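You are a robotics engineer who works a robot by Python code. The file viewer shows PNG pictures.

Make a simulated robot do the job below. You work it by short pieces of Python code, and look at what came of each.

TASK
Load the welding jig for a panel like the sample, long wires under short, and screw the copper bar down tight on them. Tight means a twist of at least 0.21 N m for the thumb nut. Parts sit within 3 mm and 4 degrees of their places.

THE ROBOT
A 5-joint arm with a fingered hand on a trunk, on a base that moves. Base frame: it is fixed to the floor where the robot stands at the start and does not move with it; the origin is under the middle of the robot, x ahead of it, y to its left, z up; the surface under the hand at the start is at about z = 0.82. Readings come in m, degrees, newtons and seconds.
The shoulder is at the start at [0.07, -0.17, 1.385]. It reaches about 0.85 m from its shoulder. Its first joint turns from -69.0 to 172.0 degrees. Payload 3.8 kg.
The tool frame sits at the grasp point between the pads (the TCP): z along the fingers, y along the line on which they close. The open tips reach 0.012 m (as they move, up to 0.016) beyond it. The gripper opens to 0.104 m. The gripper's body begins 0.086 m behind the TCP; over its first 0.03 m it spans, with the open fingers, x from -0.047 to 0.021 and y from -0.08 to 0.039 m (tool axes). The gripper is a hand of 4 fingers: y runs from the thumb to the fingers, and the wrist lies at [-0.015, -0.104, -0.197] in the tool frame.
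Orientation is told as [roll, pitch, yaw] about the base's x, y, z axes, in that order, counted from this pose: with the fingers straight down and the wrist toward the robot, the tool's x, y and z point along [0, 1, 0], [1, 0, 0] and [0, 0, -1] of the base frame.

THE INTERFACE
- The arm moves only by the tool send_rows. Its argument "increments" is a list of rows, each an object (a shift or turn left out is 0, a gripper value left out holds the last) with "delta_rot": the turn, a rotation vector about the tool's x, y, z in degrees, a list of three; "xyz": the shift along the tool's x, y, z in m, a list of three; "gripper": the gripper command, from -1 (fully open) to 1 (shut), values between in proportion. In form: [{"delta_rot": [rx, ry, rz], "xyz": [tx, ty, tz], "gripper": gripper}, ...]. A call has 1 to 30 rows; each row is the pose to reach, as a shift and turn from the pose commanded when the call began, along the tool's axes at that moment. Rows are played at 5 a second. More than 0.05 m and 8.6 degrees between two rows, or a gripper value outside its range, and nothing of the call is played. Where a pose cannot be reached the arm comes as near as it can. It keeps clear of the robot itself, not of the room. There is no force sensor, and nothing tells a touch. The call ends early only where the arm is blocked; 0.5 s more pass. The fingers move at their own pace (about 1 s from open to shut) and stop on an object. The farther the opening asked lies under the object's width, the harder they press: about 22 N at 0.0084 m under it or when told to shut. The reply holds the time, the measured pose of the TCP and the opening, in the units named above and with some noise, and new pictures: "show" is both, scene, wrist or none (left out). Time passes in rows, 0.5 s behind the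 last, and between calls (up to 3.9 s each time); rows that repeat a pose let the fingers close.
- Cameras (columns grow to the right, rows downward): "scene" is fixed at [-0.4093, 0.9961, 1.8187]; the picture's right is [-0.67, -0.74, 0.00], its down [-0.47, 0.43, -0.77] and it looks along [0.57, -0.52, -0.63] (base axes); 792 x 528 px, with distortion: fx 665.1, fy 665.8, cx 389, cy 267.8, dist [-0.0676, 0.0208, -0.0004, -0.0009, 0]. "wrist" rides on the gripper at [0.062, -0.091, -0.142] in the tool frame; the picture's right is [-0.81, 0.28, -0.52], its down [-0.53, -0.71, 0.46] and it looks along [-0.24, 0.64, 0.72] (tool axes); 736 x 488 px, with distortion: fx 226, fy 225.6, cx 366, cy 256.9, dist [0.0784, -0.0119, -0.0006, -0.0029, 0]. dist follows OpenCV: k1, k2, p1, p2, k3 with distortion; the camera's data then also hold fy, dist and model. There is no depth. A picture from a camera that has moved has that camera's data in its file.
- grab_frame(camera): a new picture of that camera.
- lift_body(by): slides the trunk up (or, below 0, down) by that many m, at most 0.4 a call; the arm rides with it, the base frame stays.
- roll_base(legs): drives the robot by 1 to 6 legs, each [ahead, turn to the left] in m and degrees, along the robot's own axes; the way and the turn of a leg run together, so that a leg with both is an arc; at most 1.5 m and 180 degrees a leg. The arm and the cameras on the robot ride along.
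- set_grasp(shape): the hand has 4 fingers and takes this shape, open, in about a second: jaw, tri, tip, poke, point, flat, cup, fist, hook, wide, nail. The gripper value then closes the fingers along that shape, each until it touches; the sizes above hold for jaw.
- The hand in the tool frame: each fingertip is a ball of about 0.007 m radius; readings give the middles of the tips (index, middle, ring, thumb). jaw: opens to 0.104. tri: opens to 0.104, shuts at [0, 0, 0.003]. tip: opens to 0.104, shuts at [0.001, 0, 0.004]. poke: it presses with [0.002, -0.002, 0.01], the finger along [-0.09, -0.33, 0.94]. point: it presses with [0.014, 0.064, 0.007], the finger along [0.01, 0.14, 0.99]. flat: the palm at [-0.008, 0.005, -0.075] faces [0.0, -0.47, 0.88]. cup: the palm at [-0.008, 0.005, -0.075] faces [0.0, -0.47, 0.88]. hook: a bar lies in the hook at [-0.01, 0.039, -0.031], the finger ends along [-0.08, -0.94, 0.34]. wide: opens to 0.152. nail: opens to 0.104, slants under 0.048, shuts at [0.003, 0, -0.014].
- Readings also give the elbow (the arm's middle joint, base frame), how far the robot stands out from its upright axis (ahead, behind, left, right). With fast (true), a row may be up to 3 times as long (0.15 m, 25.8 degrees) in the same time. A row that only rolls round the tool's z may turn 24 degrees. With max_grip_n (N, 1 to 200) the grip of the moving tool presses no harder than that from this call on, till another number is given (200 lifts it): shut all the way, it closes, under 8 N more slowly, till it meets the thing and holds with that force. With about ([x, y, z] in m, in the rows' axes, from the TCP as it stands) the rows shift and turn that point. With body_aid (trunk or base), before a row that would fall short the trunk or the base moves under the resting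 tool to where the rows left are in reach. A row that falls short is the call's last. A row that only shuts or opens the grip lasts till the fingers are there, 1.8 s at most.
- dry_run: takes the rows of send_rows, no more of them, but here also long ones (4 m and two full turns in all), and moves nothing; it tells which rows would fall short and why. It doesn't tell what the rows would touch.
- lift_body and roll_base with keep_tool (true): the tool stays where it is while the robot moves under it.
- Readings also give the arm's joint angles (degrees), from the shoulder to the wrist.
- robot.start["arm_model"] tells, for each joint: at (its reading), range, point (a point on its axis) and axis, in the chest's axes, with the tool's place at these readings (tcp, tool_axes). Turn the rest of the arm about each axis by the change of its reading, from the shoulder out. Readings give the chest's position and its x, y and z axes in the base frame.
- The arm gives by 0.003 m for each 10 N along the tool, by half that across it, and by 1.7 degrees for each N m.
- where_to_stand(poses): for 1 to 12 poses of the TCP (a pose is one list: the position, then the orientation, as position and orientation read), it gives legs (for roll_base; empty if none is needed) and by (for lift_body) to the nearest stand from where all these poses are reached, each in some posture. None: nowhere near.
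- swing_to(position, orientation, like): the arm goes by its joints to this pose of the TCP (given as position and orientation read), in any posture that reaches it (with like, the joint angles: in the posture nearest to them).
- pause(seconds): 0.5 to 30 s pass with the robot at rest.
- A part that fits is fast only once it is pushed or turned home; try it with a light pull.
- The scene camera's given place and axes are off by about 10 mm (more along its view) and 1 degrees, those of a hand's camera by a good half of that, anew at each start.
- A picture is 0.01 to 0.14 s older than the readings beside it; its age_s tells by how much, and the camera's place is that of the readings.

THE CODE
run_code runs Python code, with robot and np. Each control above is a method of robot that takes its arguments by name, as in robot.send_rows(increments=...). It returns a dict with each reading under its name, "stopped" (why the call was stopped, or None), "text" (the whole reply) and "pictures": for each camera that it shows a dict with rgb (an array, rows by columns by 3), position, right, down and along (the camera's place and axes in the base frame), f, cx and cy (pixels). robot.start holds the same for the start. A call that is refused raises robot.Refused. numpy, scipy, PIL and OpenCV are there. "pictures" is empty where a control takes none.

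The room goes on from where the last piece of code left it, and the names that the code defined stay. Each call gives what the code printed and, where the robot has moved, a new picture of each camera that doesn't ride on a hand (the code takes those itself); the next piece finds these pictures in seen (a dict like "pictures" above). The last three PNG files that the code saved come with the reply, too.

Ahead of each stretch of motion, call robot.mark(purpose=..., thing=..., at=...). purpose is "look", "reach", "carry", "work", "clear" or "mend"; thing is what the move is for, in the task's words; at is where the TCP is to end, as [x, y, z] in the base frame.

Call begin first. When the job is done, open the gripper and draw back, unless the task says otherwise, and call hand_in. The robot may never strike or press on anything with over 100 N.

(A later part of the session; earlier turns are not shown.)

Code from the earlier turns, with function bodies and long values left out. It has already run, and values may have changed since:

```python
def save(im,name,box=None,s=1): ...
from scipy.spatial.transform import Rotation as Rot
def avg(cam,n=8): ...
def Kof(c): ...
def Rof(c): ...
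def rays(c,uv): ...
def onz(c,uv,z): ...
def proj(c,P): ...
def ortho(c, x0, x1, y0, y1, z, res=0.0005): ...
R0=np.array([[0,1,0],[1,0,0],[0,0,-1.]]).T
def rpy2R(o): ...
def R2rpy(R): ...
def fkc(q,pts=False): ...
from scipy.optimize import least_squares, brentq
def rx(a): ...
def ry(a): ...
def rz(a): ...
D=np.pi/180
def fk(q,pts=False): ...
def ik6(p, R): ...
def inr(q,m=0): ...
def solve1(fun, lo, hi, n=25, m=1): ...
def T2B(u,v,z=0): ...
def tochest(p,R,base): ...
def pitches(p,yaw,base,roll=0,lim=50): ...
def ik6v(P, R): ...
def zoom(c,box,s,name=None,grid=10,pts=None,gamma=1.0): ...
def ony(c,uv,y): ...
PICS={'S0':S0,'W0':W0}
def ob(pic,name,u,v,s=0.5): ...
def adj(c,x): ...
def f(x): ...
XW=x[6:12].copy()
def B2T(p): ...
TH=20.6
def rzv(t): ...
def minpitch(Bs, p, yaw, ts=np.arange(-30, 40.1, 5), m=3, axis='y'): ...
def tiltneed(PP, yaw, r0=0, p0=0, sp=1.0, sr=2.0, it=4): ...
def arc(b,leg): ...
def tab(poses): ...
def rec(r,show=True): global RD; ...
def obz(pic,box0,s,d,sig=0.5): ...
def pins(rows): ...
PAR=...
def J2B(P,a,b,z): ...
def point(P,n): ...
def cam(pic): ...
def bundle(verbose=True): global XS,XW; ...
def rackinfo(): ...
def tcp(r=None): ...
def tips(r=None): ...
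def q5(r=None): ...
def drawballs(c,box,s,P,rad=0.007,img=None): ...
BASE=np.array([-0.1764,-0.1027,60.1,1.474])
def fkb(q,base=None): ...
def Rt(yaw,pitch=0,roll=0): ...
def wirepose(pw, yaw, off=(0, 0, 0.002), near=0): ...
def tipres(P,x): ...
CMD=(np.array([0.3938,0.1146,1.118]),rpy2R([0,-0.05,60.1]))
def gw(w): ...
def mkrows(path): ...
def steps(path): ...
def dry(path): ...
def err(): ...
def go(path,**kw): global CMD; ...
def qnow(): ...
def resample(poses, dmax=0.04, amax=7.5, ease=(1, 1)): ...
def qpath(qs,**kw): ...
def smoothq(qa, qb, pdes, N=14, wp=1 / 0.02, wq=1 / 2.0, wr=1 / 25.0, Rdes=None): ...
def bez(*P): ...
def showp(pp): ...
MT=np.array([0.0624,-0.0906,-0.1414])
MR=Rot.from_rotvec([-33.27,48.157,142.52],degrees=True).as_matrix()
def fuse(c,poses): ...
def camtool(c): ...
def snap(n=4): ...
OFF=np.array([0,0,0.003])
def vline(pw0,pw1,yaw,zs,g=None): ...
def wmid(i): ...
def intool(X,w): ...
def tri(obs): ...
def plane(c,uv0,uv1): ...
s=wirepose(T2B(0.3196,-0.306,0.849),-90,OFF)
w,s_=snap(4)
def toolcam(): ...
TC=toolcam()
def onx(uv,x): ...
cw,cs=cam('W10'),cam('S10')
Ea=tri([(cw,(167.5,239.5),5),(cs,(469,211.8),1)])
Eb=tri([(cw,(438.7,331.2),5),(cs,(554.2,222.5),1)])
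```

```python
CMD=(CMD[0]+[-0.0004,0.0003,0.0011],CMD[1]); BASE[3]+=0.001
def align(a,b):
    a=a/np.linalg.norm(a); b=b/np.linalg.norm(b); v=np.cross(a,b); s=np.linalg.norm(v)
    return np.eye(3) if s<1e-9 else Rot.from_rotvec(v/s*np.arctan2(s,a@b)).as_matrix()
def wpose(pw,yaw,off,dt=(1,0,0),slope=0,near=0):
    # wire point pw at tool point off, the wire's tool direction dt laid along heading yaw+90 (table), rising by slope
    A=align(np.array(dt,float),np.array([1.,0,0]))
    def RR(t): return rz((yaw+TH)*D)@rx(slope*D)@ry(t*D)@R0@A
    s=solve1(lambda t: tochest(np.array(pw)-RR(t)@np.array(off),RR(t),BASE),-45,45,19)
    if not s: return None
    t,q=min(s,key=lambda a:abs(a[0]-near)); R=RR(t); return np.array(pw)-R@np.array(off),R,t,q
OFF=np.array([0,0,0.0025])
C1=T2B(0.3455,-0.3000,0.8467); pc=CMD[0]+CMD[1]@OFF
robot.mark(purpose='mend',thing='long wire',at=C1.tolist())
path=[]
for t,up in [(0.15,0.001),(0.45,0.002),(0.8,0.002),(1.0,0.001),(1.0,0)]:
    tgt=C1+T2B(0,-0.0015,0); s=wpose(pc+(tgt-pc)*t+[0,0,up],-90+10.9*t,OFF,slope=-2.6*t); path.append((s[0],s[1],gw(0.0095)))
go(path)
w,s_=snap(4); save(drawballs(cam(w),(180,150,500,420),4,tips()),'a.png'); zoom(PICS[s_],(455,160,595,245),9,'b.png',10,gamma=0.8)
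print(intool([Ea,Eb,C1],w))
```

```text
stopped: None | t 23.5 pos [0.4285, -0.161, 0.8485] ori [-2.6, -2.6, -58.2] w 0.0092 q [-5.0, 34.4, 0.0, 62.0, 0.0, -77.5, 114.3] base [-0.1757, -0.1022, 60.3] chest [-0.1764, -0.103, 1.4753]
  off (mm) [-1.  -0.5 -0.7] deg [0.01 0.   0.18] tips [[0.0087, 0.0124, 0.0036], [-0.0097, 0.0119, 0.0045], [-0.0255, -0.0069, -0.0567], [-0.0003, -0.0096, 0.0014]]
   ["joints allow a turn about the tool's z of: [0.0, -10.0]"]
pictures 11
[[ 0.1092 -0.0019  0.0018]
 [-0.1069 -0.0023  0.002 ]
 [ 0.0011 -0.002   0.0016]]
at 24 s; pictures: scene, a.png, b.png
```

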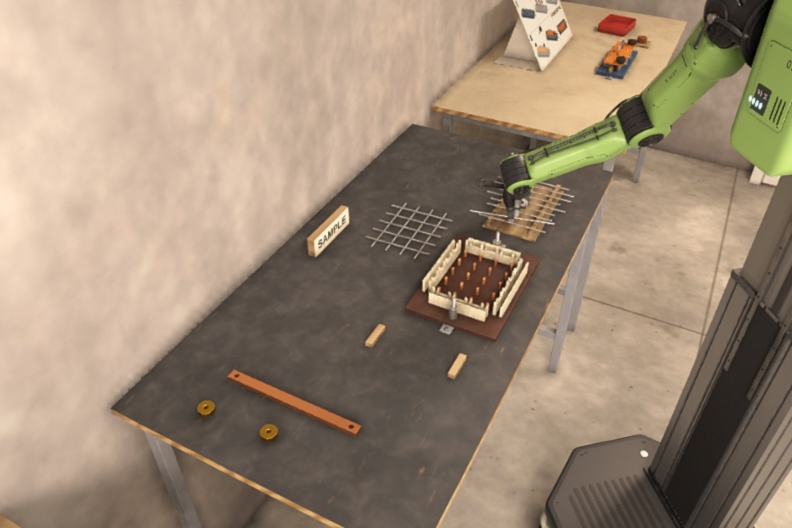

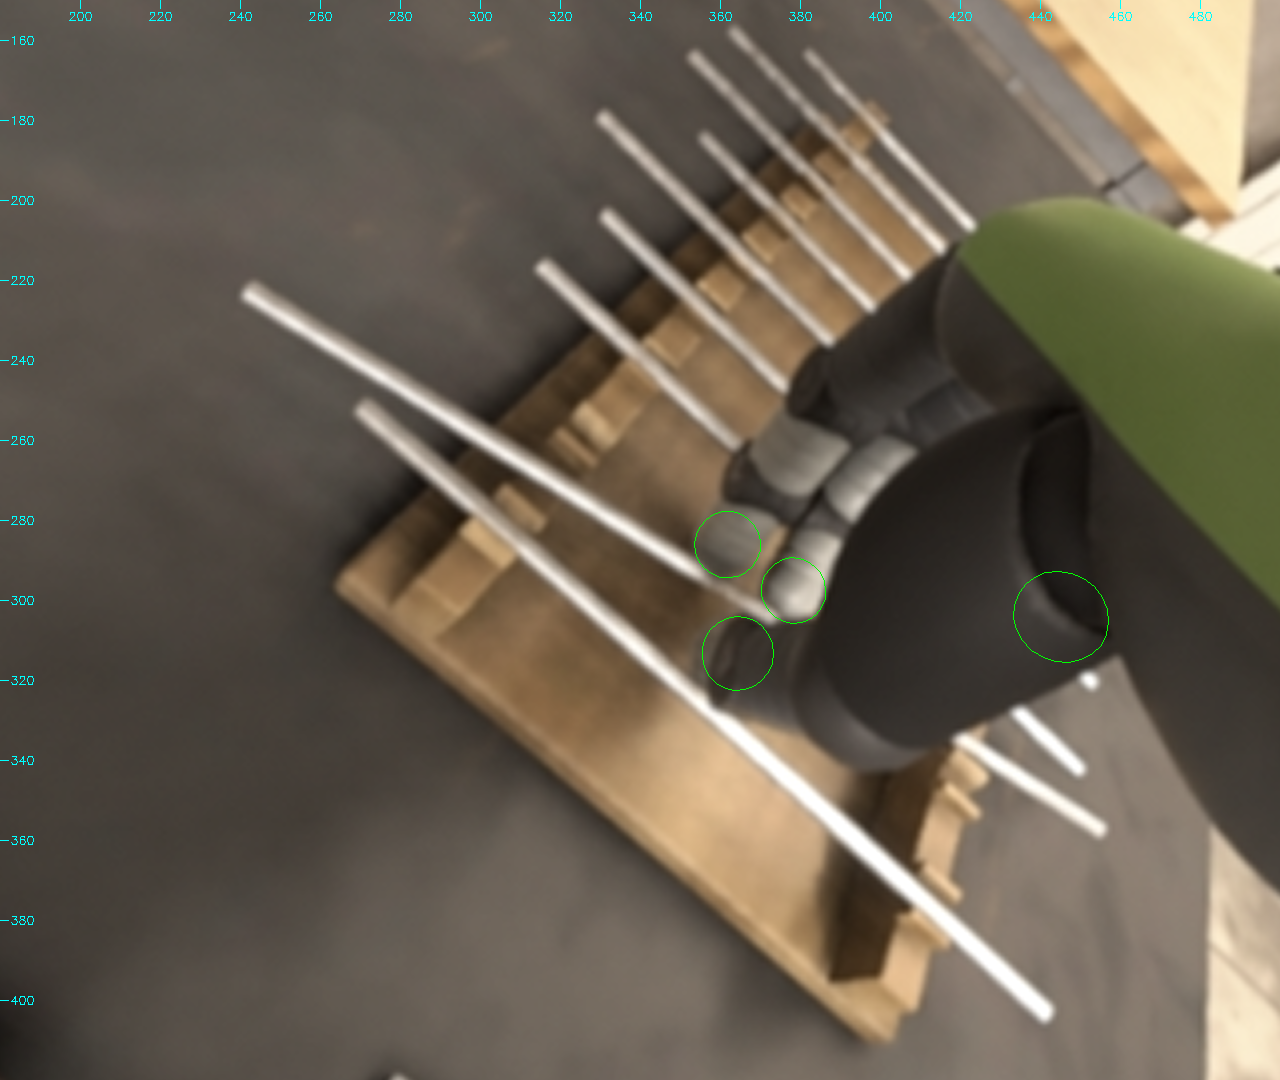

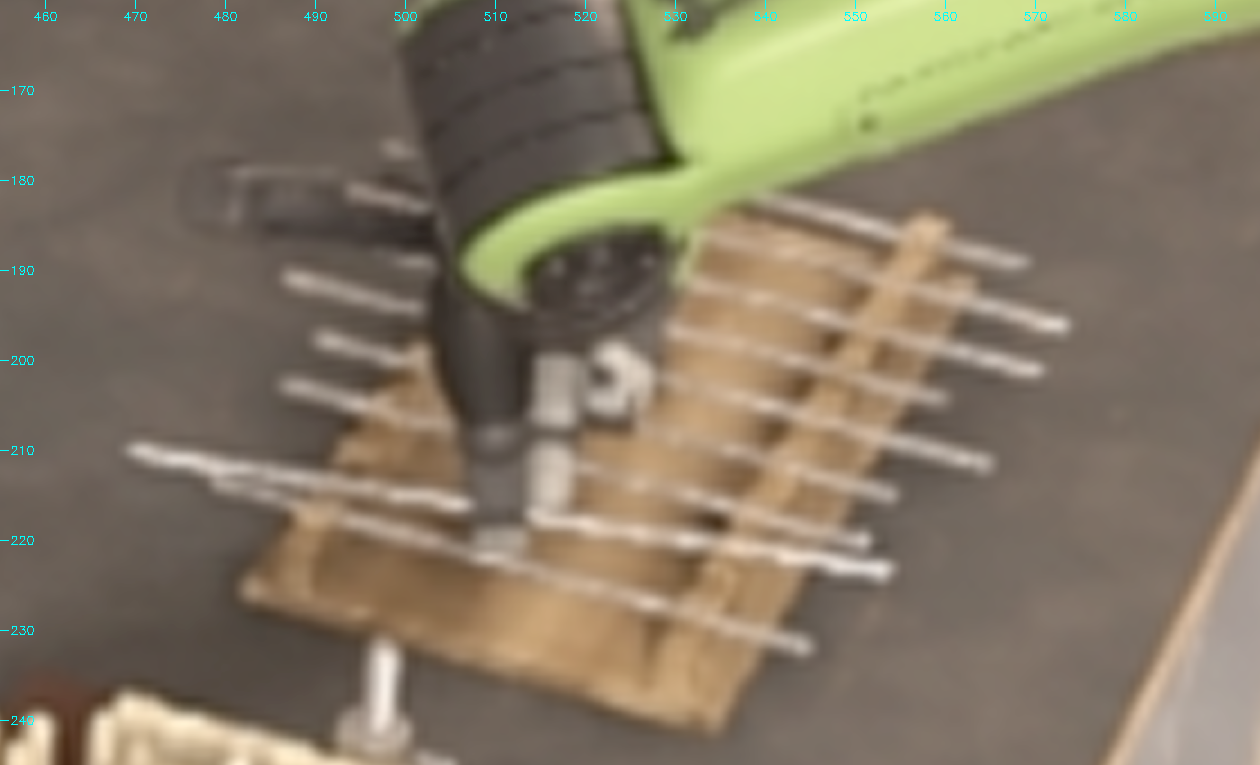

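```python
def inhand(uva,uvb,L,y0=0.0,z0=0.0025,sy=0.001,sz=0.003):
    d=rays(TC,[uva,uvb]); o=TC['position']
    def f(t):
        A,B=o+d[0]*t[0],o+d[1]*t[1]; m=A+(B-A)*(A[0]/(A[0]-B[0]))
        return [(np.linalg.norm(A-B)-L)/0.0006,(m[1]-y0)/sy,(m[2]-z0)/sz]
    t=least_squares(f,[0.19,0.23],x_scale=0.01).x; return o+d[0]*t[0],o+d[1]*t[1]
cw,cs=cam('W11'),cam('S11')
Ea=tri([(cw,(241.5,222.5),5),(cs,(469,209.8),1)]); Eb=tri([(cw,(456,358.3),5),(cs,(554,223.3),1)])
print(B2T(Ea),B2T(Eb),np.linalg.norm(Ea-Eb),intool([Ea,Eb,(Ea+Eb)/2],'W11'))
go([(CMD[0],CMD[1],gw(0.002))],max_grip_n=5)
w,s_=snap(4); save(drawballs(cam(w),(180,150,500,420),4,tips()),'a.png'); zoom(PICS[s_],(455,160,595,245),9,'b.png',10,gamma=0.8)
```

```text
[ 0.4515 -0.2828  0.845 ] [ 0.2404 -0.3243  0.846 ] 0.21515042454307468 [[ 0.1084  0.0015 -0.0015]
 [-0.1066  0.0015  0.0075]
 [ 0.0009  0.0015  0.003 ]]
stopped: None | t 24.6 pos [0.4286, -0.161, 0.8483] ori [-2.6, -2.6, -58.2] w 0.0007 q [-5.0, 34.4, 0.0, 62.0, 0.0, -77.5, 114.3] base [-0.1757, -0.1022, 60.3] chest [-0.1762, -0.1029, 1.4753]
  off (mm) [-0.9 -0.5 -0.9] deg [0.01 0.   0.18] tips [[0.009, 0.0073, 0.0036], [-0.0088, 0.0072, 0.0032], [-0.0245, -0.0068, -0.0564], [0.0006, -0.0077, 0.0031]]
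   ["joints allow a turn about the tool's z of: [0.0, -10.0]"]
pictures 12
at 25 s; pictures: scene, a.png, b.png
```

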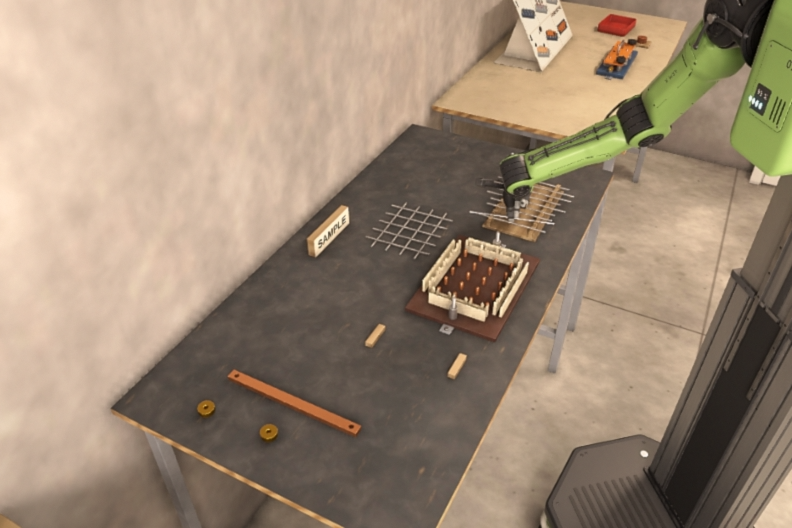

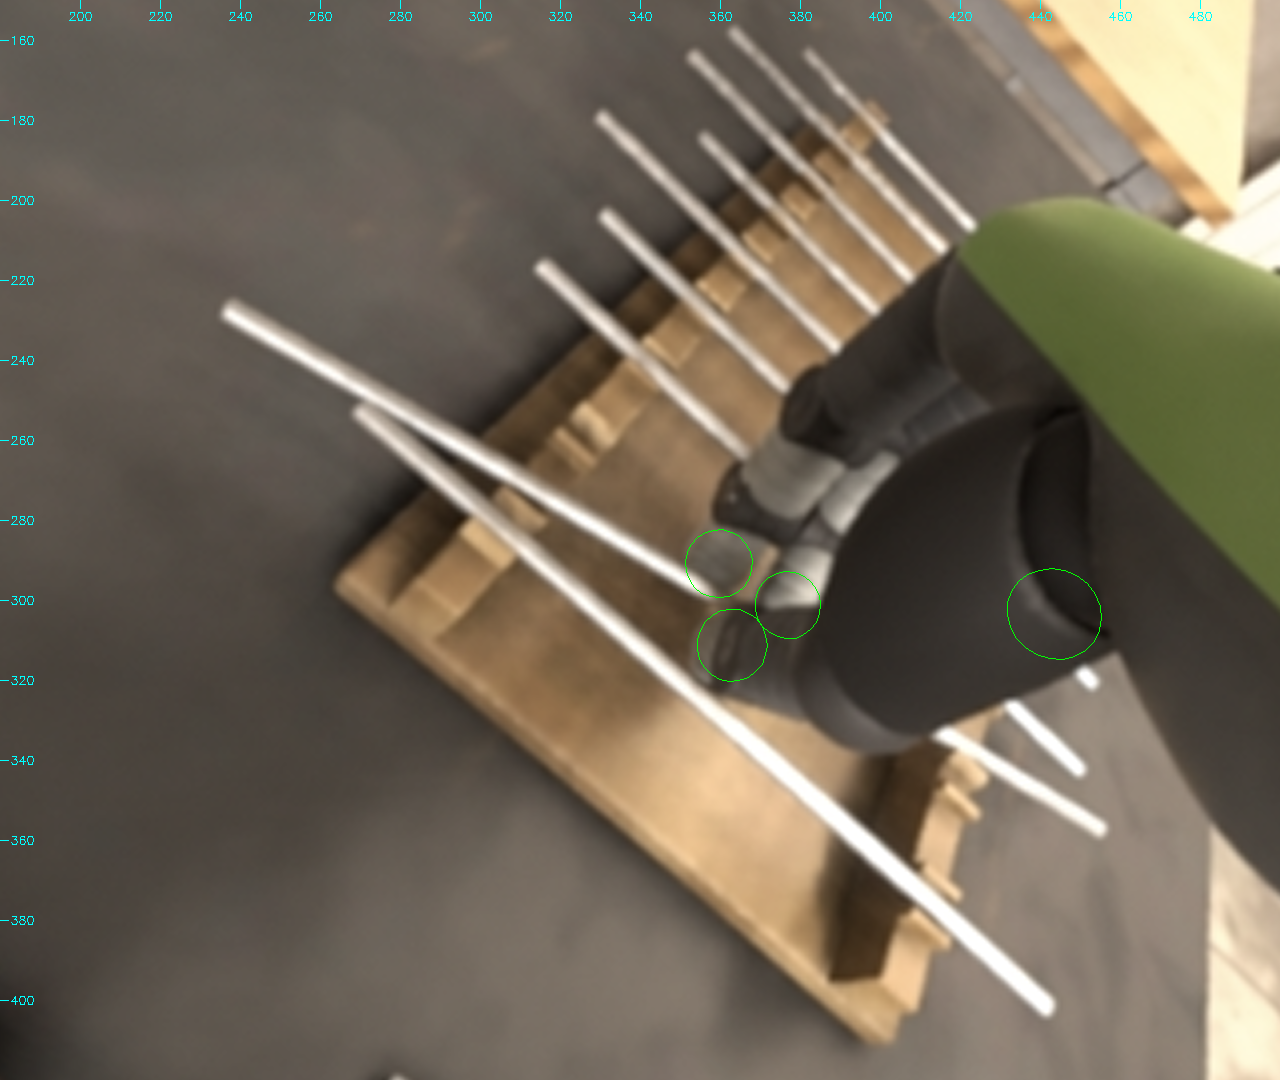

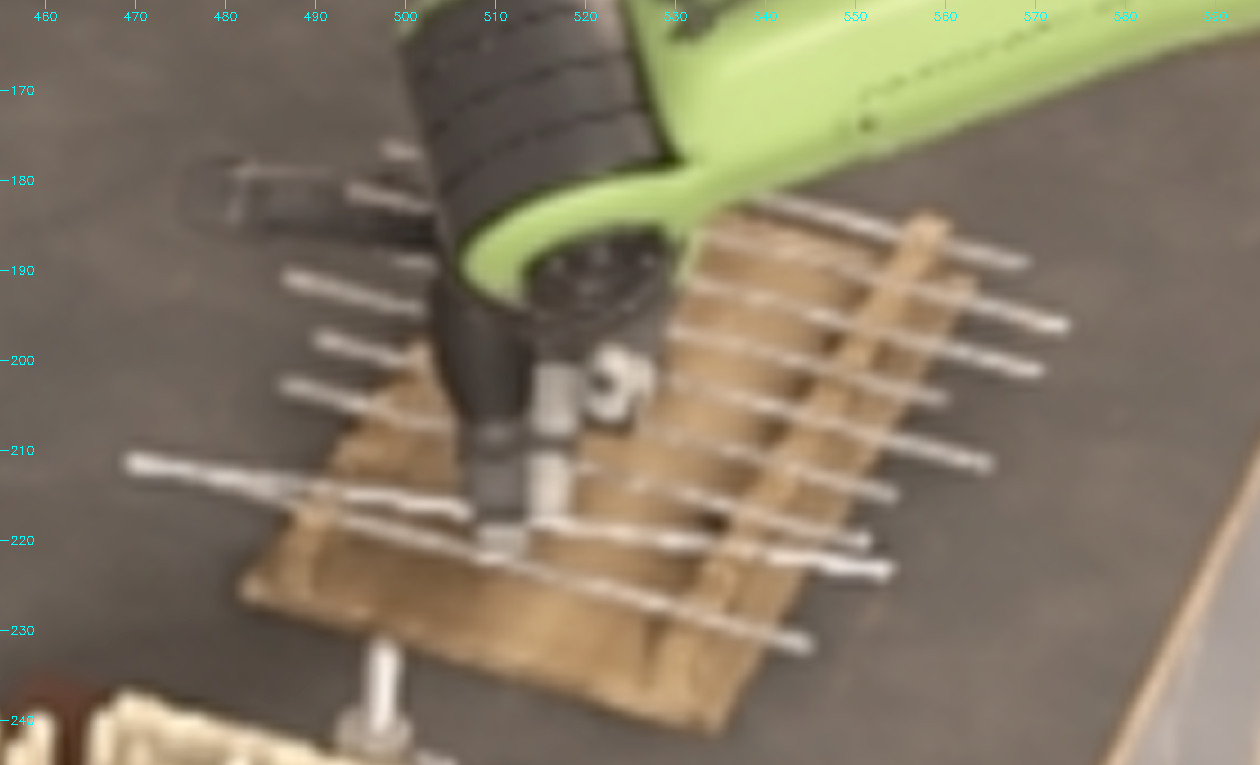

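```python
save(drawballs(cam('W12'),(325,255,405,335),12,tips(),img=zoom(dict(rgb=avg('wrist',8)['rgb']),(325,255,405,335),12,None,10,gamma=0.55)),'c.png')
print(inhand((236.5,227),(456,358.3),0.2144))
pc=CMD[0]+CMD[1]@OFF
robot.mark(purpose='carry',thing='long wire',at=J2B(PAR,1.5*PAR['pu'],0,0.86).tolist())
path=[]
for dz in (0.003,0.008,0.012):
    s=wpose(pc+[0,0,dz],-79.1,OFF,slope=-2.6); path.append((s[0],s[1],None))
go(path)
w,s_=snap(4); save(drawballs(cam(w),(180,150,500,420),4,tips()),'a.png'); zoom(PICS[s_],(455,160,595,245),9,'b.png',10,gamma=0.8)
```

```text
(array([ 0.1091, -0.0015,  0.002 ]), array([-0.1052,  0.0008,  0.0063]))
stopped: None | t 25.5 pos [0.43, -0.1614, 0.8596] ori [-2.8, -3.6, -58.3] w 0.0014 q [-5.9, 35.1, 0.0, 65.1, 0.0, -80.3, 114.4] base [-0.1757, -0.1022, 60.3] chest [-0.1764, -0.103, 1.4753]
  off (mm) [ 0.5 -0.9 -1.6] deg [-0.08  0.18  0.02] tips [[0.0073, 0.0071, 0.0039], [-0.0088, 0.0072, 0.0032], [-0.0247, -0.0062, -0.0638], [0.0006, -0.0077, 0.0031]]
   ["joints allow a turn about the tool's z of: [0.0, -10.0]"]
pictures 13
at 26 s; pictures: scene, c.png, a.png, b.png
```

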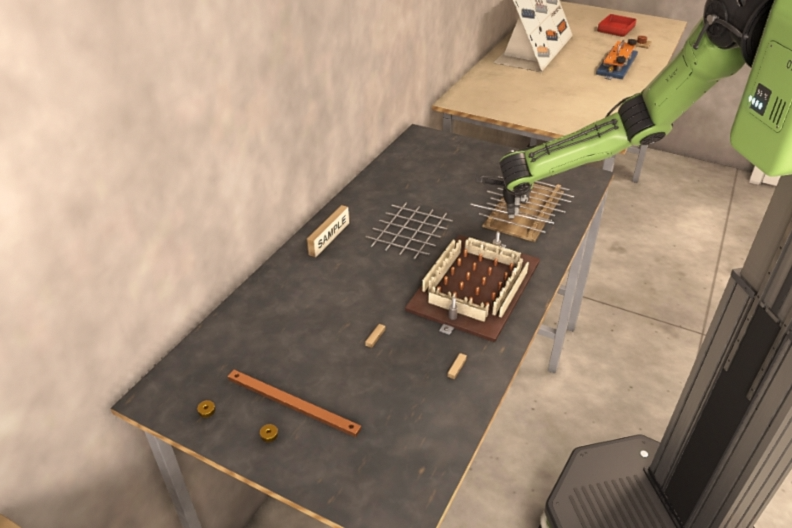

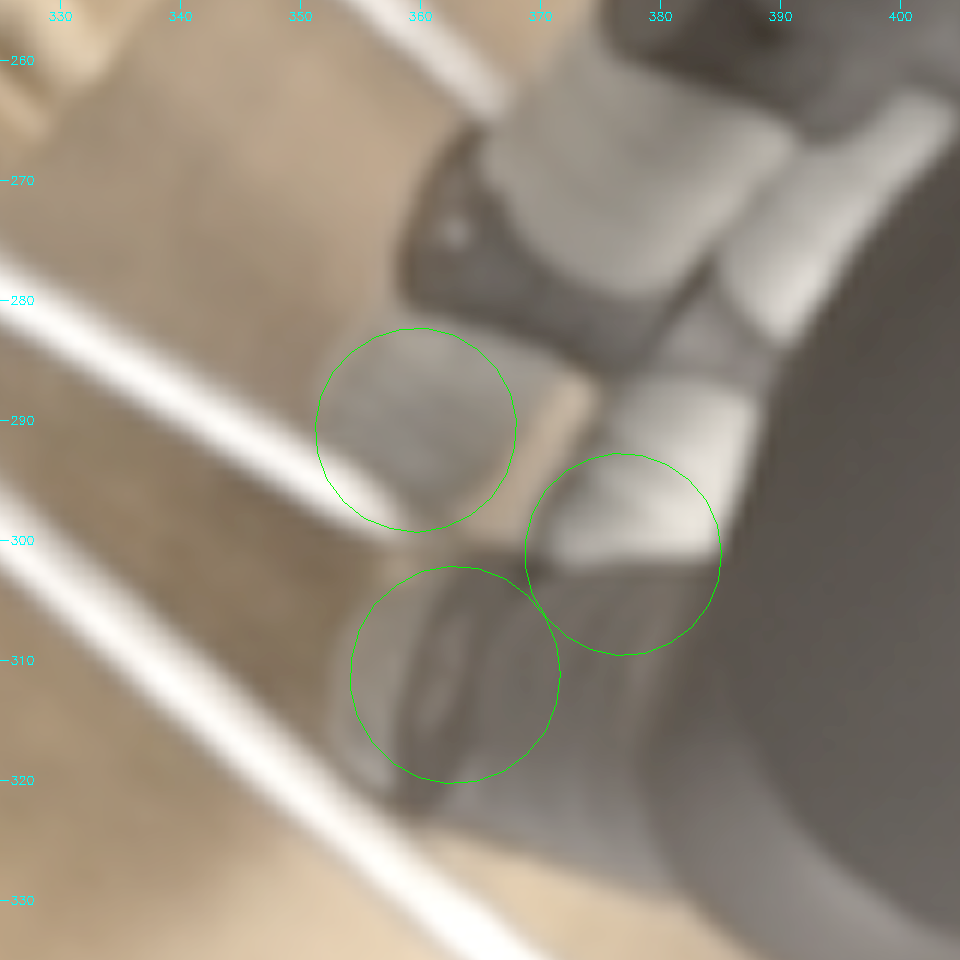

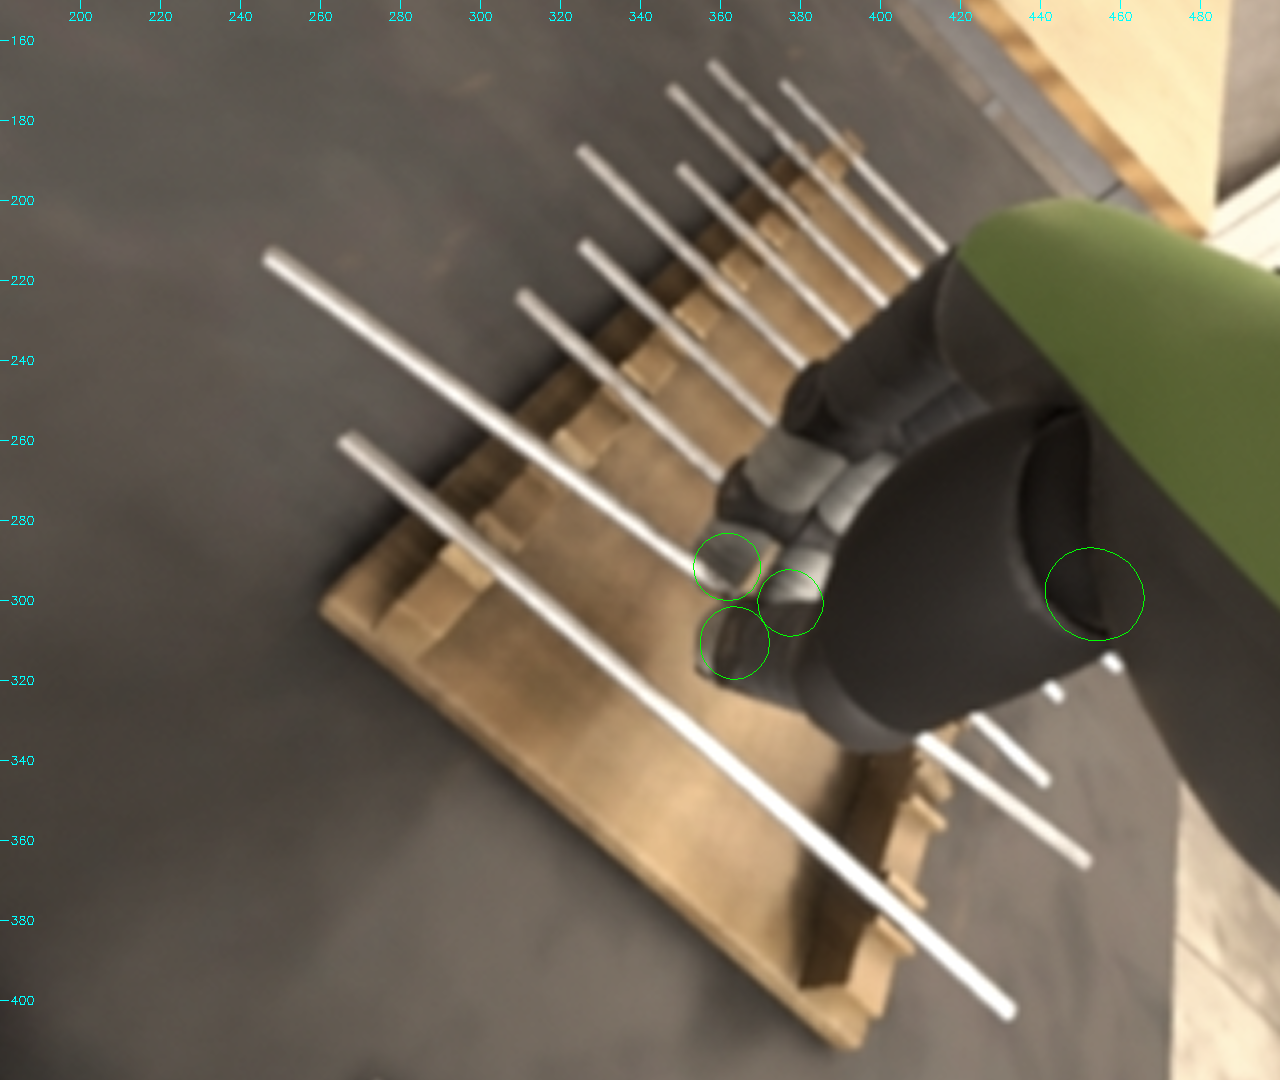

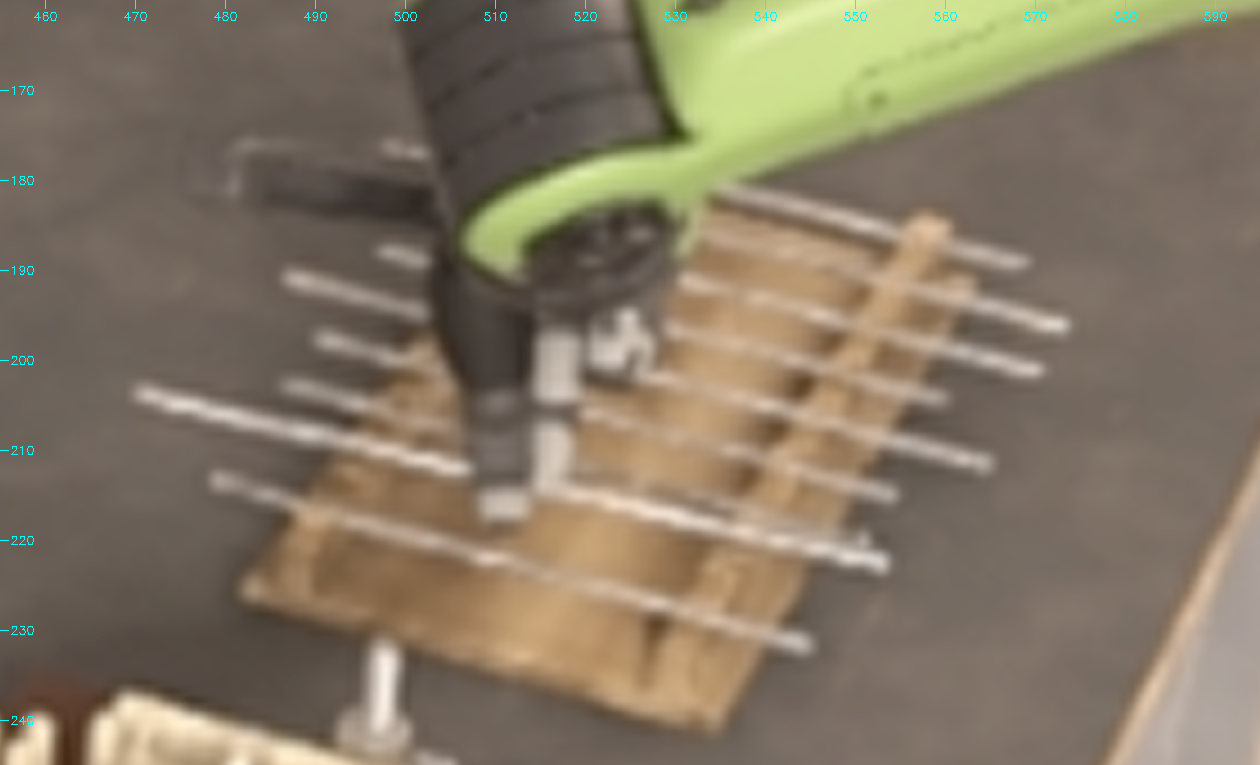

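```python
def wire3(w,s,wa,wb,sa,sb,L):
    cw,cs=cam(w),cam(s)
    def f(x):
        A,B=x[:3],x[3:]
        return np.r_[(proj(cw,[A,B])-[wa,wb]).ravel()/0.4,(proj(cs,[A,B])-[sa,sb]).ravel()/0.3,(np.linalg.norm(A-B)-L)/0.0005]
    x=least_squares(f,np.r_[tri([(cw,wa,5),(cs,sa,1)]),tri([(cw,wb,5),(cs,sb,1)])],x_scale=0.01).x
    A,B=x[:3],x[3:]; t=intool([A,B],w); dt=(t[0]-t[1])/L
    print('world',B2T(A),B2T(B),'tool mid',t.mean(0),'yaw,slope in hand',np.degrees(np.arcsin(dt[1:])).round(1)); return A,B
wire3('W13','S13',(247,213.5),(452.3,365.8),(470,203.5),(553.6,222.5),0.2144)
path=[]
for dz in (0.016,0.024,0.030):
    s=wpose(pc+[0,0,dz],-79.1,OFF,slope=-2.6); path.append((s[0],s[1],None))
go(path)
w,s_=snap(4); save(drawballs(cam(w),(180,150,500,420),4,tips()),'a.png'); zoom(PICS[s_],(455,160,595,245),9,'b.png',10,gamma=0.8)
```

```text
world [ 0.4531 -0.2859  0.8635] [ 0.241  -0.318   0.8533] tool mid [ 0.0007 -0.0001  0.0013] yaw,slope in hand [ 2.7 -5.4]
stopped: None | t 26.6 pos [0.4293, -0.1598, 0.8795] ori [-2.9, -5.2, -58.1] w 0.0014 q [-7.5, 36.3, 0.0, 69.9, 0.0, -84.6, 115.0] base [-0.1757, -0.1022, 60.3] chest [-0.1764, -0.1029, 1.4753]
  off (mm) [-0.2  0.6  0.3] deg [-0.2   0.22  0.14] tips [[0.0073, 0.0071, 0.0039], [-0.0088, 0.0072, 0.0032], [-0.0253, -0.0047, -0.0645], [0.0006, -0.0077, 0.0031]]
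   ["joints allow a turn about the tool's z of: [0.0, 0.0]"]
pictures 14
at 27 s; pictures: scene, a.png, b.png
```

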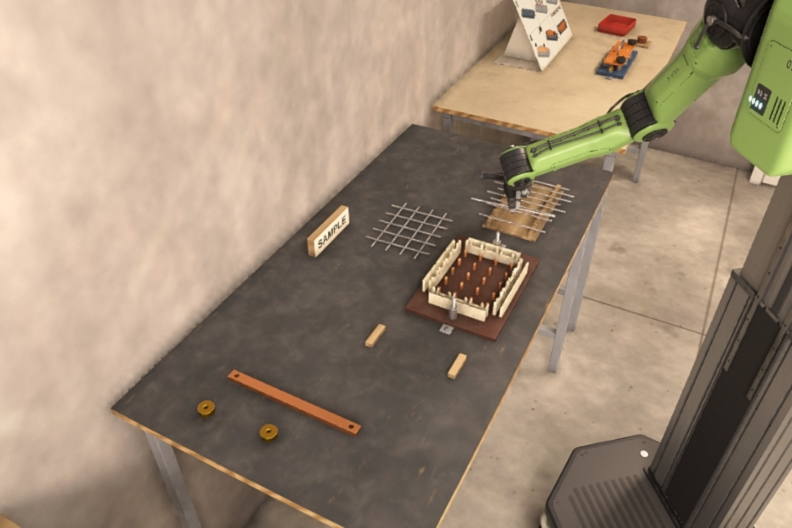

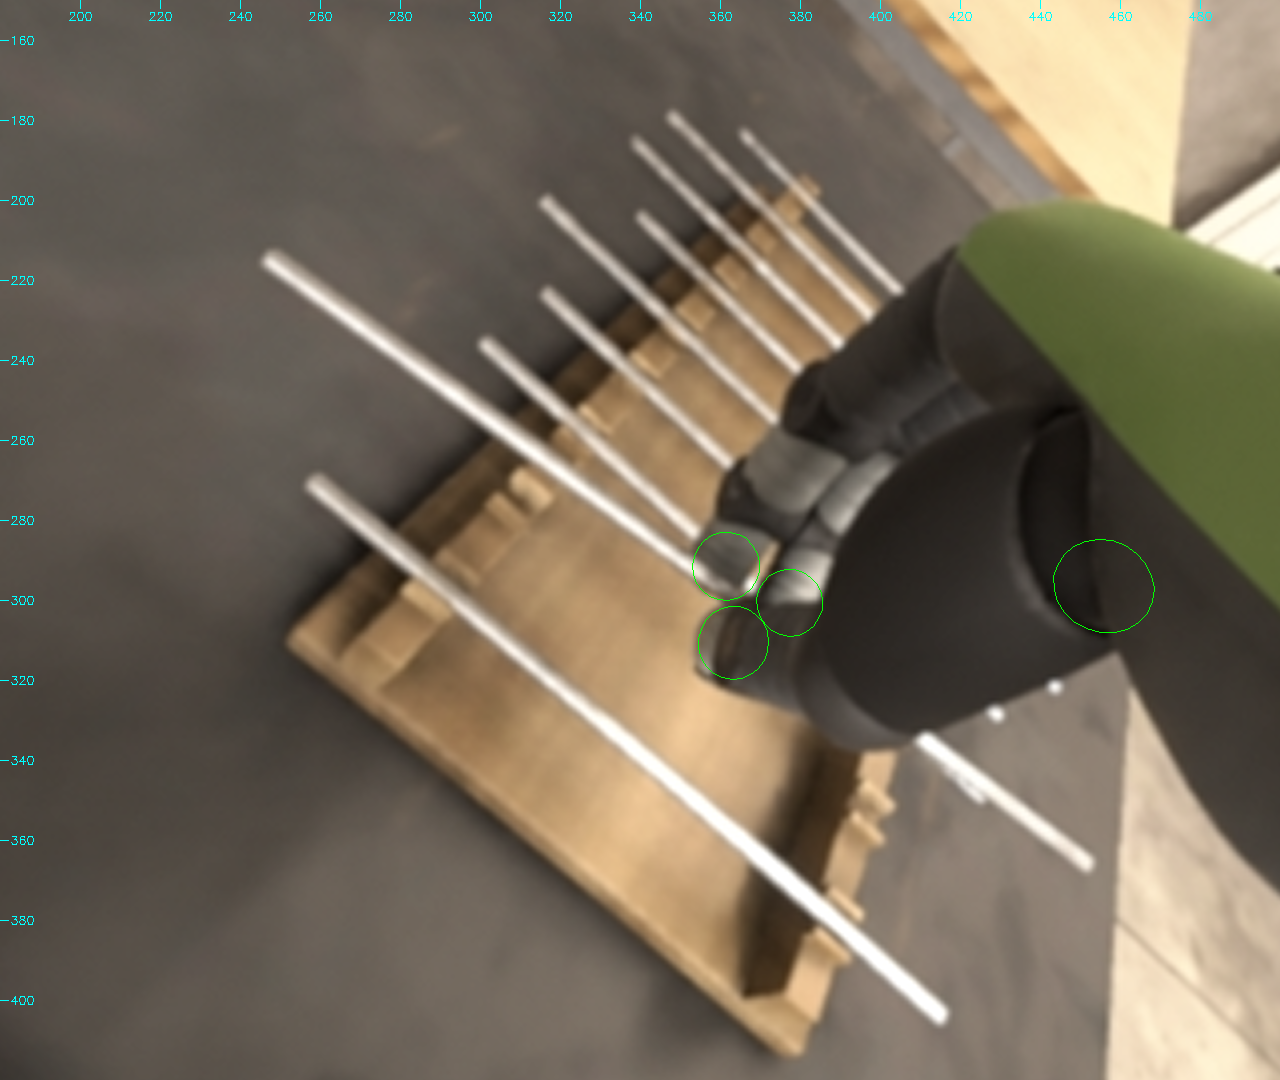

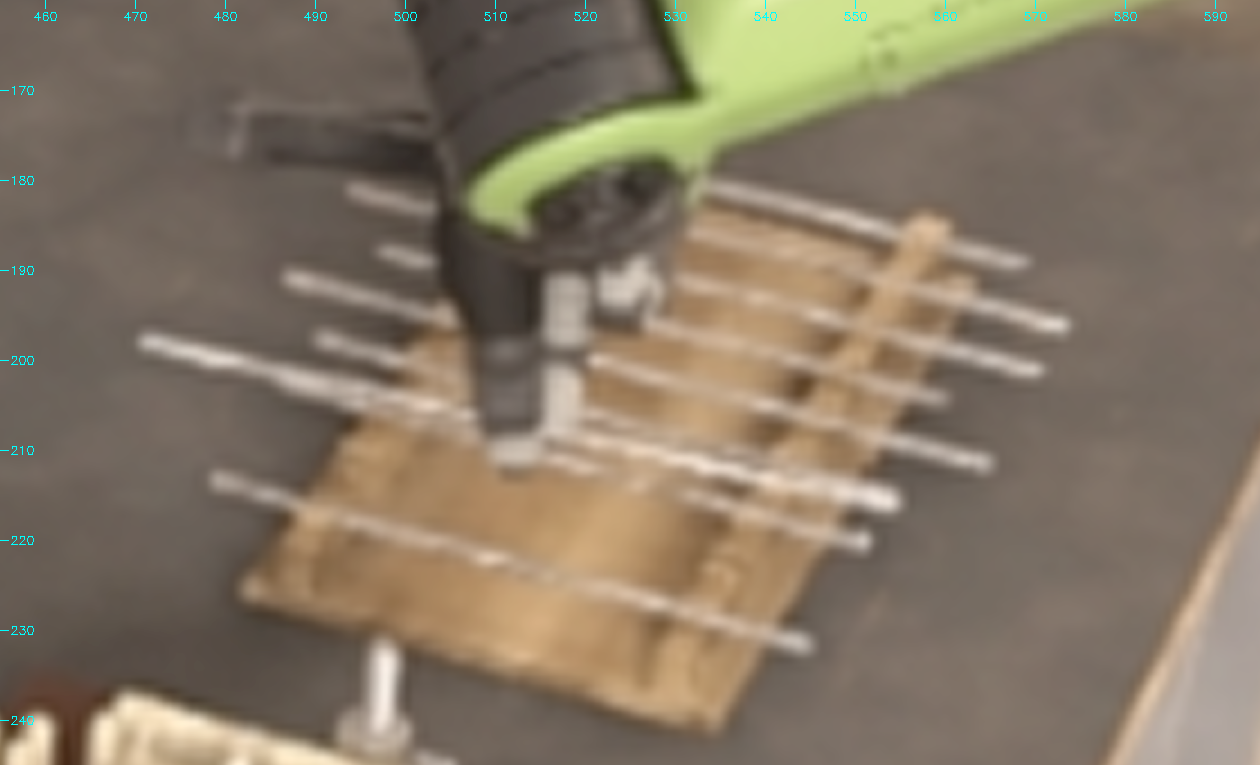

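```python
A,B=wire3('W14','S14',(247,214.2),(453,366.5),(470.3,197.7),(554.8,215.7),0.2144)
tA,tB=intool([A,B],'W14'); HM=(tA+tB)/2; HD=(tA-tB)/np.linalg.norm(tA-tB)
def wstate(off,dt):
    pw=CMD[0]+CMD[1]@off; dw=B2T(CMD[1]@dt); return pw,np.degrees(np.arctan2(dw[1],dw[0]))-90,np.degrees(np.arcsin(dw[2]))
def sm(t): t=np.clip(t,0,1); return t*t*(3-2*t)
def wtraj(f,n=40,g=None,**kw):
    # f(s)->(pw,yaw,off,dt,slope); dense solve then rows
    near=[0]; P=[]
    for t in np.linspace(0,1,n+1):
        s=wpose(*f(t),near=near[0])
        if s is None: raise ValueError(f'no pose at {t}')
        near[0]=s[2]; P.append(s)
    idx=resample(P,**kw); out=[]
    for i in idx:
        s=wpose(*f(i/n),near=P[int(round(i))][2]); out.append((s[0],s[1],g(i/n) if callable(g) else g))
    return out
JY=np.degrees(PAR['ja'])
def carry(off,dt,target,yaw1,zc=0.925,**kw):
    pw,y0,s0=wstate(off,dt); hz=(zc-0.125*(pw[2]+target[2]))/0.75
    b=bez(pw,[*pw[:2],hz],[*target[:2],hz],target)
    return wtraj(lambda t:(b(t),y0+(yaw1-y0)*sm(t),off,dt,s0*(1-sm(2*t))),**kw)
SL=lambda k,dz=0: J2B(PAR,(k-1.5)*PAR['pu'],0,PAR['zp']+0.002+dz)
SS=lambda k,dz=0: J2B(PAR,0,(k-2)*PAR['pv'],PAR['zp']+0.006+dz)
path=carry(HM,HD,SL(2,0.036),JY,zc=0.935,dmax=0.03,amax=6.5); showp(path); dry(path);
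```

```text
world [ 0.4528 -0.2855  0.8808] [ 0.2406 -0.3166  0.8737] tool mid [ 0.001  -0.0001  0.0014] yaw,slope in hand [ 3.1 -4.6]
[ 0.3457 -0.2992  0.8902] [ -3.  -6. -78.] None
[ 0.3462 -0.287   0.9066] [ -3.  -6. -74.] None
[ 0.3471 -0.2683  0.9182] [ -4.  -5. -68.] None
[ 0.3479 -0.2497  0.9253] [ -4.  -3. -62.] None
[ 0.3488 -0.2311  0.9301] [ -4.  -2. -56.] None
[ 0.3497 -0.2125  0.9333] [ -4.  -0. -51.] None
[ 0.3506 -0.1937  0.9354] [ -4.   1. -45.] None
[ 0.3515 -0.1748  0.9364] [ -4.   2. -39.] None
[ 0.3524 -0.1558  0.9364] [ -4.   4. -33.] None
[ 0.3534 -0.1367  0.9354] [ -4.   4. -27.] None
[ 0.3543 -0.1175  0.9332] [ -4.   5. -21.] None
[ 0.3553 -0.0982  0.9296] [ -4.   6. -14.] None
[ 0.3562 -0.0788  0.924 ] [-4.  6. -8.] None
[ 0.3571 -0.0594  0.9146] [-4.  6. -2.] None
[ 0.3578 -0.0458  0.9006] [-4.  7.  2.] None
[ 0.3579 -0.0431  0.8898] [-4.  7.  3.] None
16 rows, max step [0.0221 6.118 ] every row is in reach
at 27 s; pictures: scene
```

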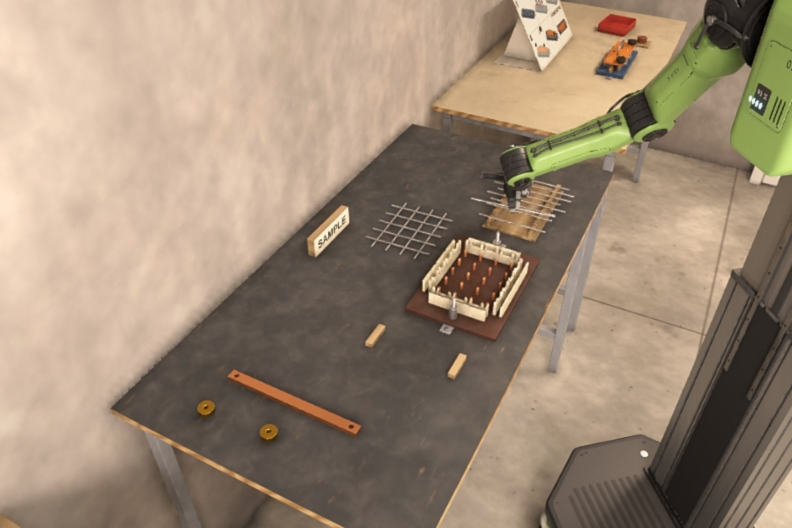

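```python
robot.mark(purpose='carry',thing='long wire',at=SL(2,0.01).tolist())
go(path)
w,s_=snap(6)
def jigpts(): return [point(PAR,f'p{i}{j}') for i in range(4) for j in range(5)]+[point(PAR,n) for n in ('k0','k1','st0','st1')]
zoom(PICS[w],(130,110,530,488),3.2,'a.png',20,proj(cam(w),jigpts())); zoom(PICS[s_],(400,215,550,345),9,'b.png',10)
```

```text
stopped: None | t 30.2 pos [0.349, 0.0862, 0.8887] ori [-4.0, 7.2, 23.2] w 0.0014 q [-3.0, 22.1, 0.0, 85.8, 0.0, -61.6, 40.7] base [-0.1757, -0.1022, 60.3] chest [-0.1763, -0.103, 1.4753]
  off (mm) [-1.2  0.6 -1.1] deg [ 0.13  0.12 -0.26] tips [[0.0073, 0.0071, 0.0039], [-0.0088, 0.0072, 0.0032], [-0.0253, -0.0047, -0.0645], [0.0006, -0.0077, 0.0031]]
   ["joints allow a turn about the tool's z of: [0.0, 0.0]"]
pictures 15
at 30 s; pictures: scene, a.png, b.png
```

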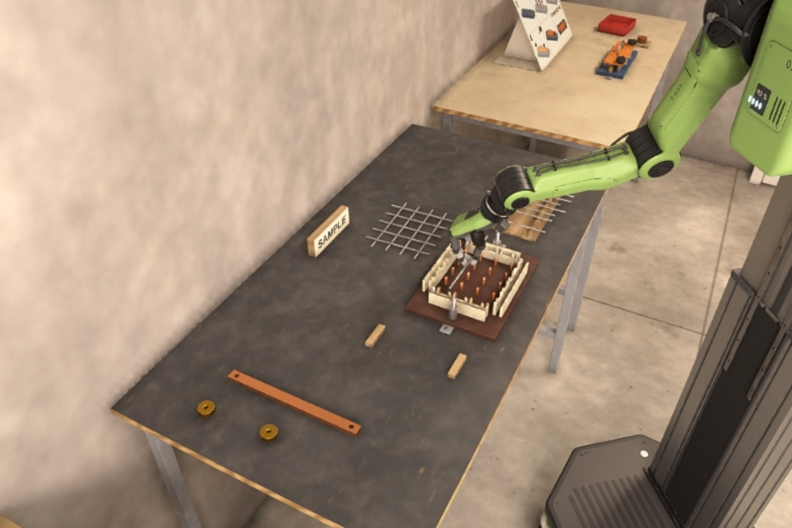

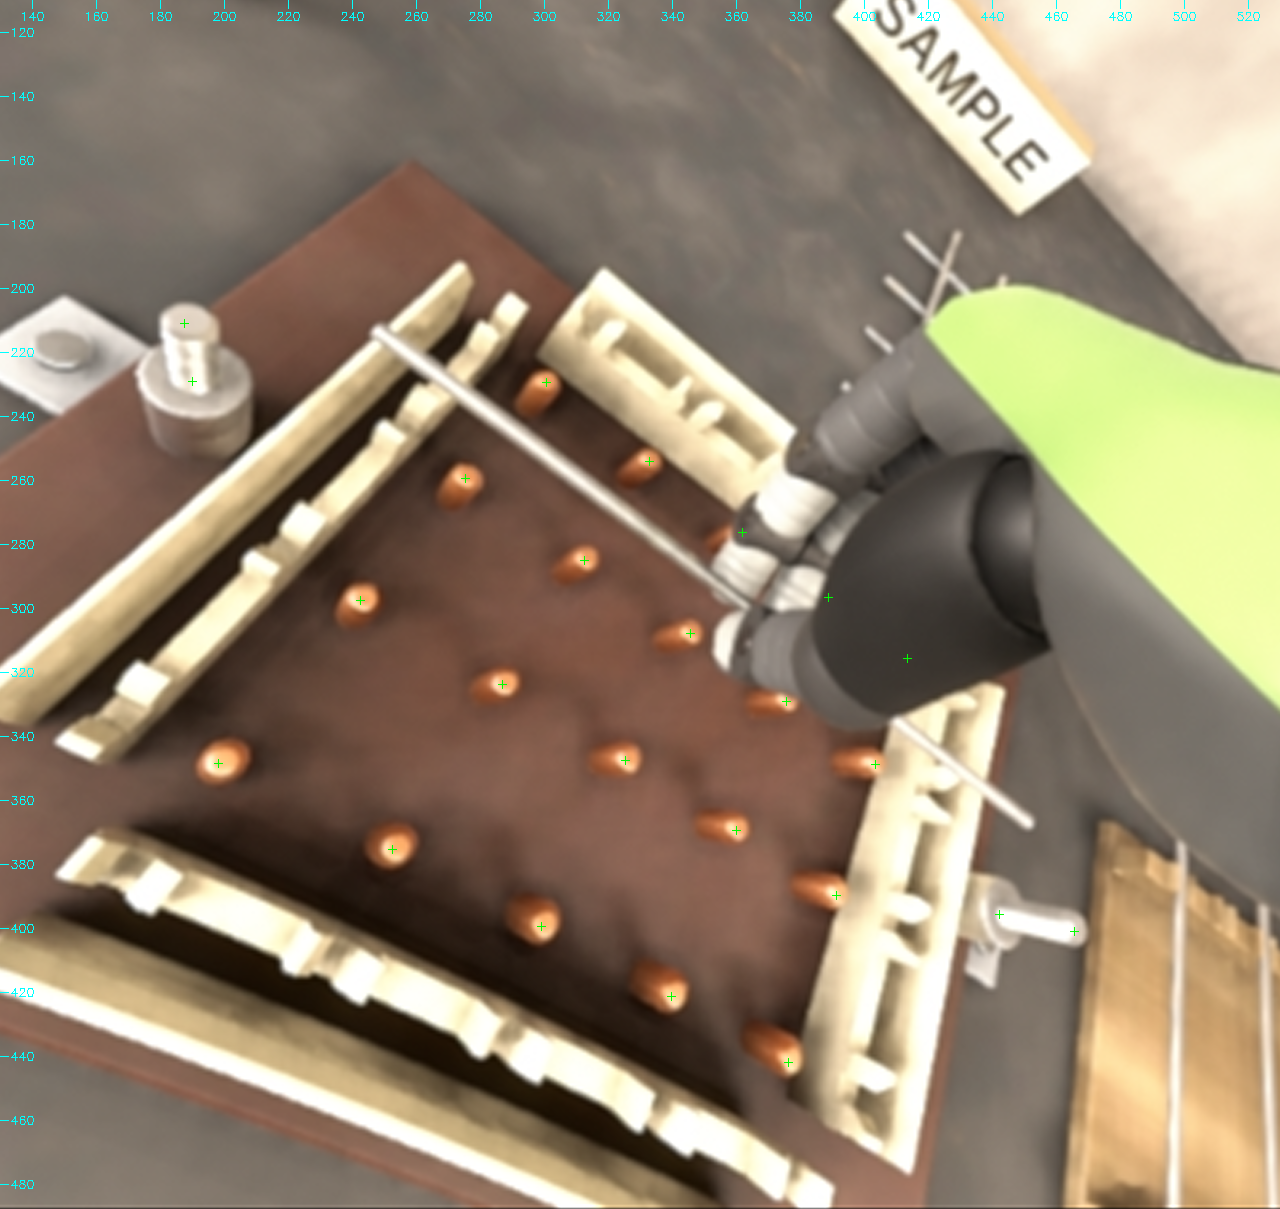

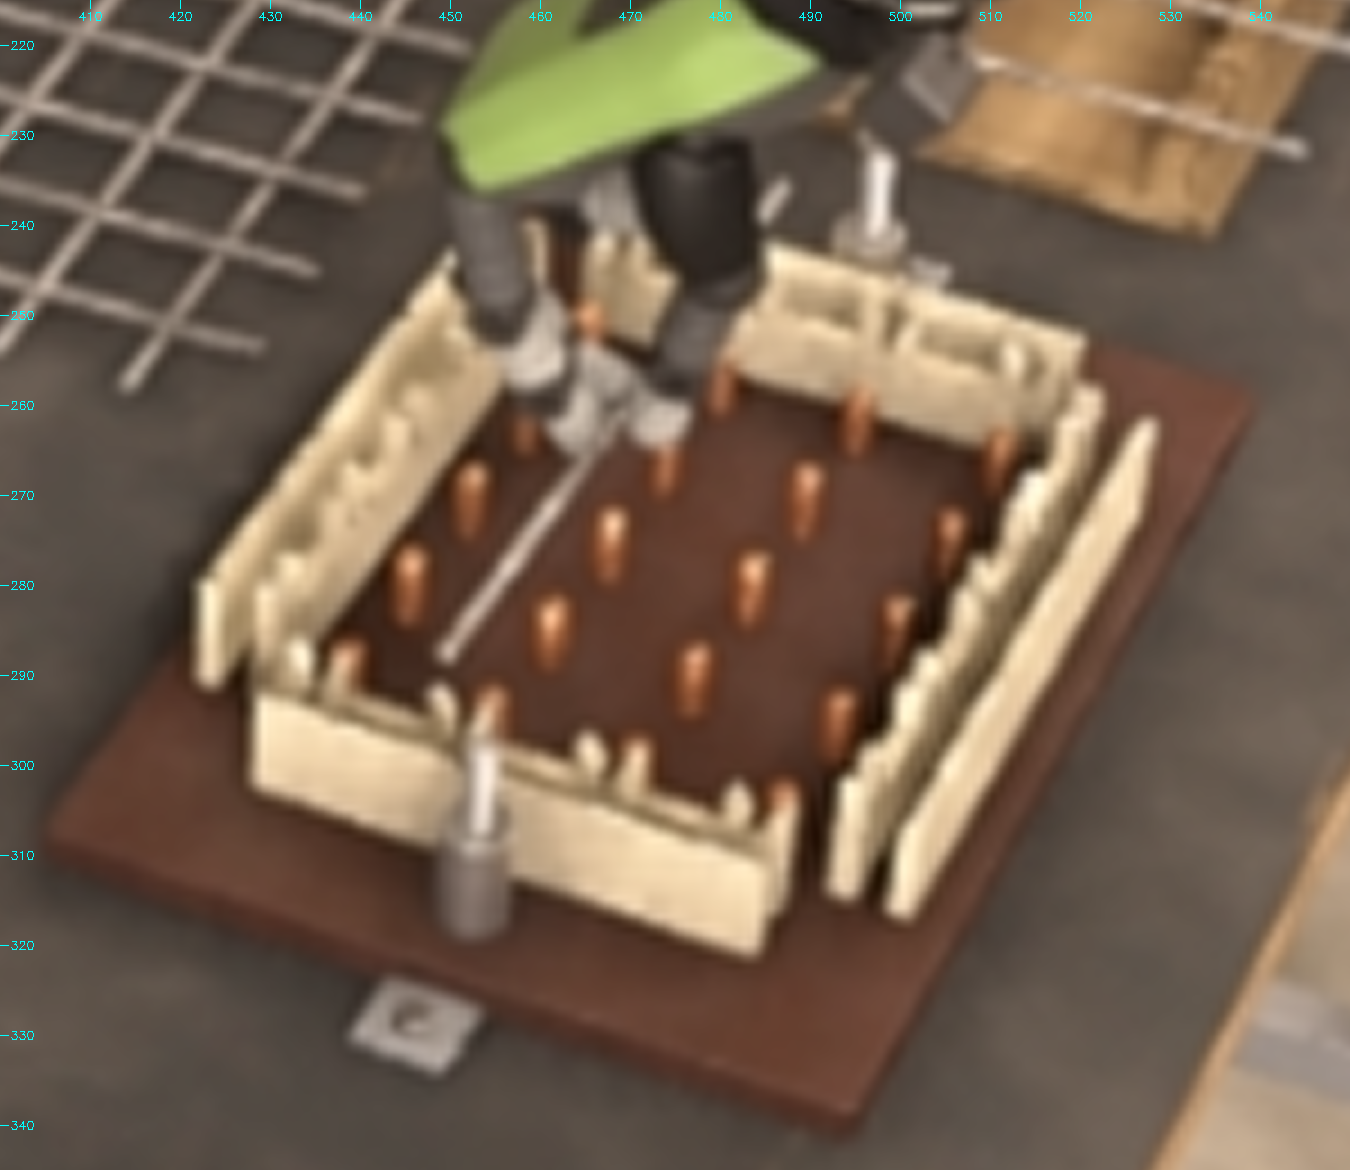

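```python
zoom(PICS['W15'],(120,180,330,400),6,'a.png',10)
zoom(PICS['W15'],(350,310,480,488),7,'b.png',10)
zoom(PICS['W1'],(115,255,305,365),7,'c.png',10)
```

```text
at 30 s; pictures: a.png, b.png, c.png
```

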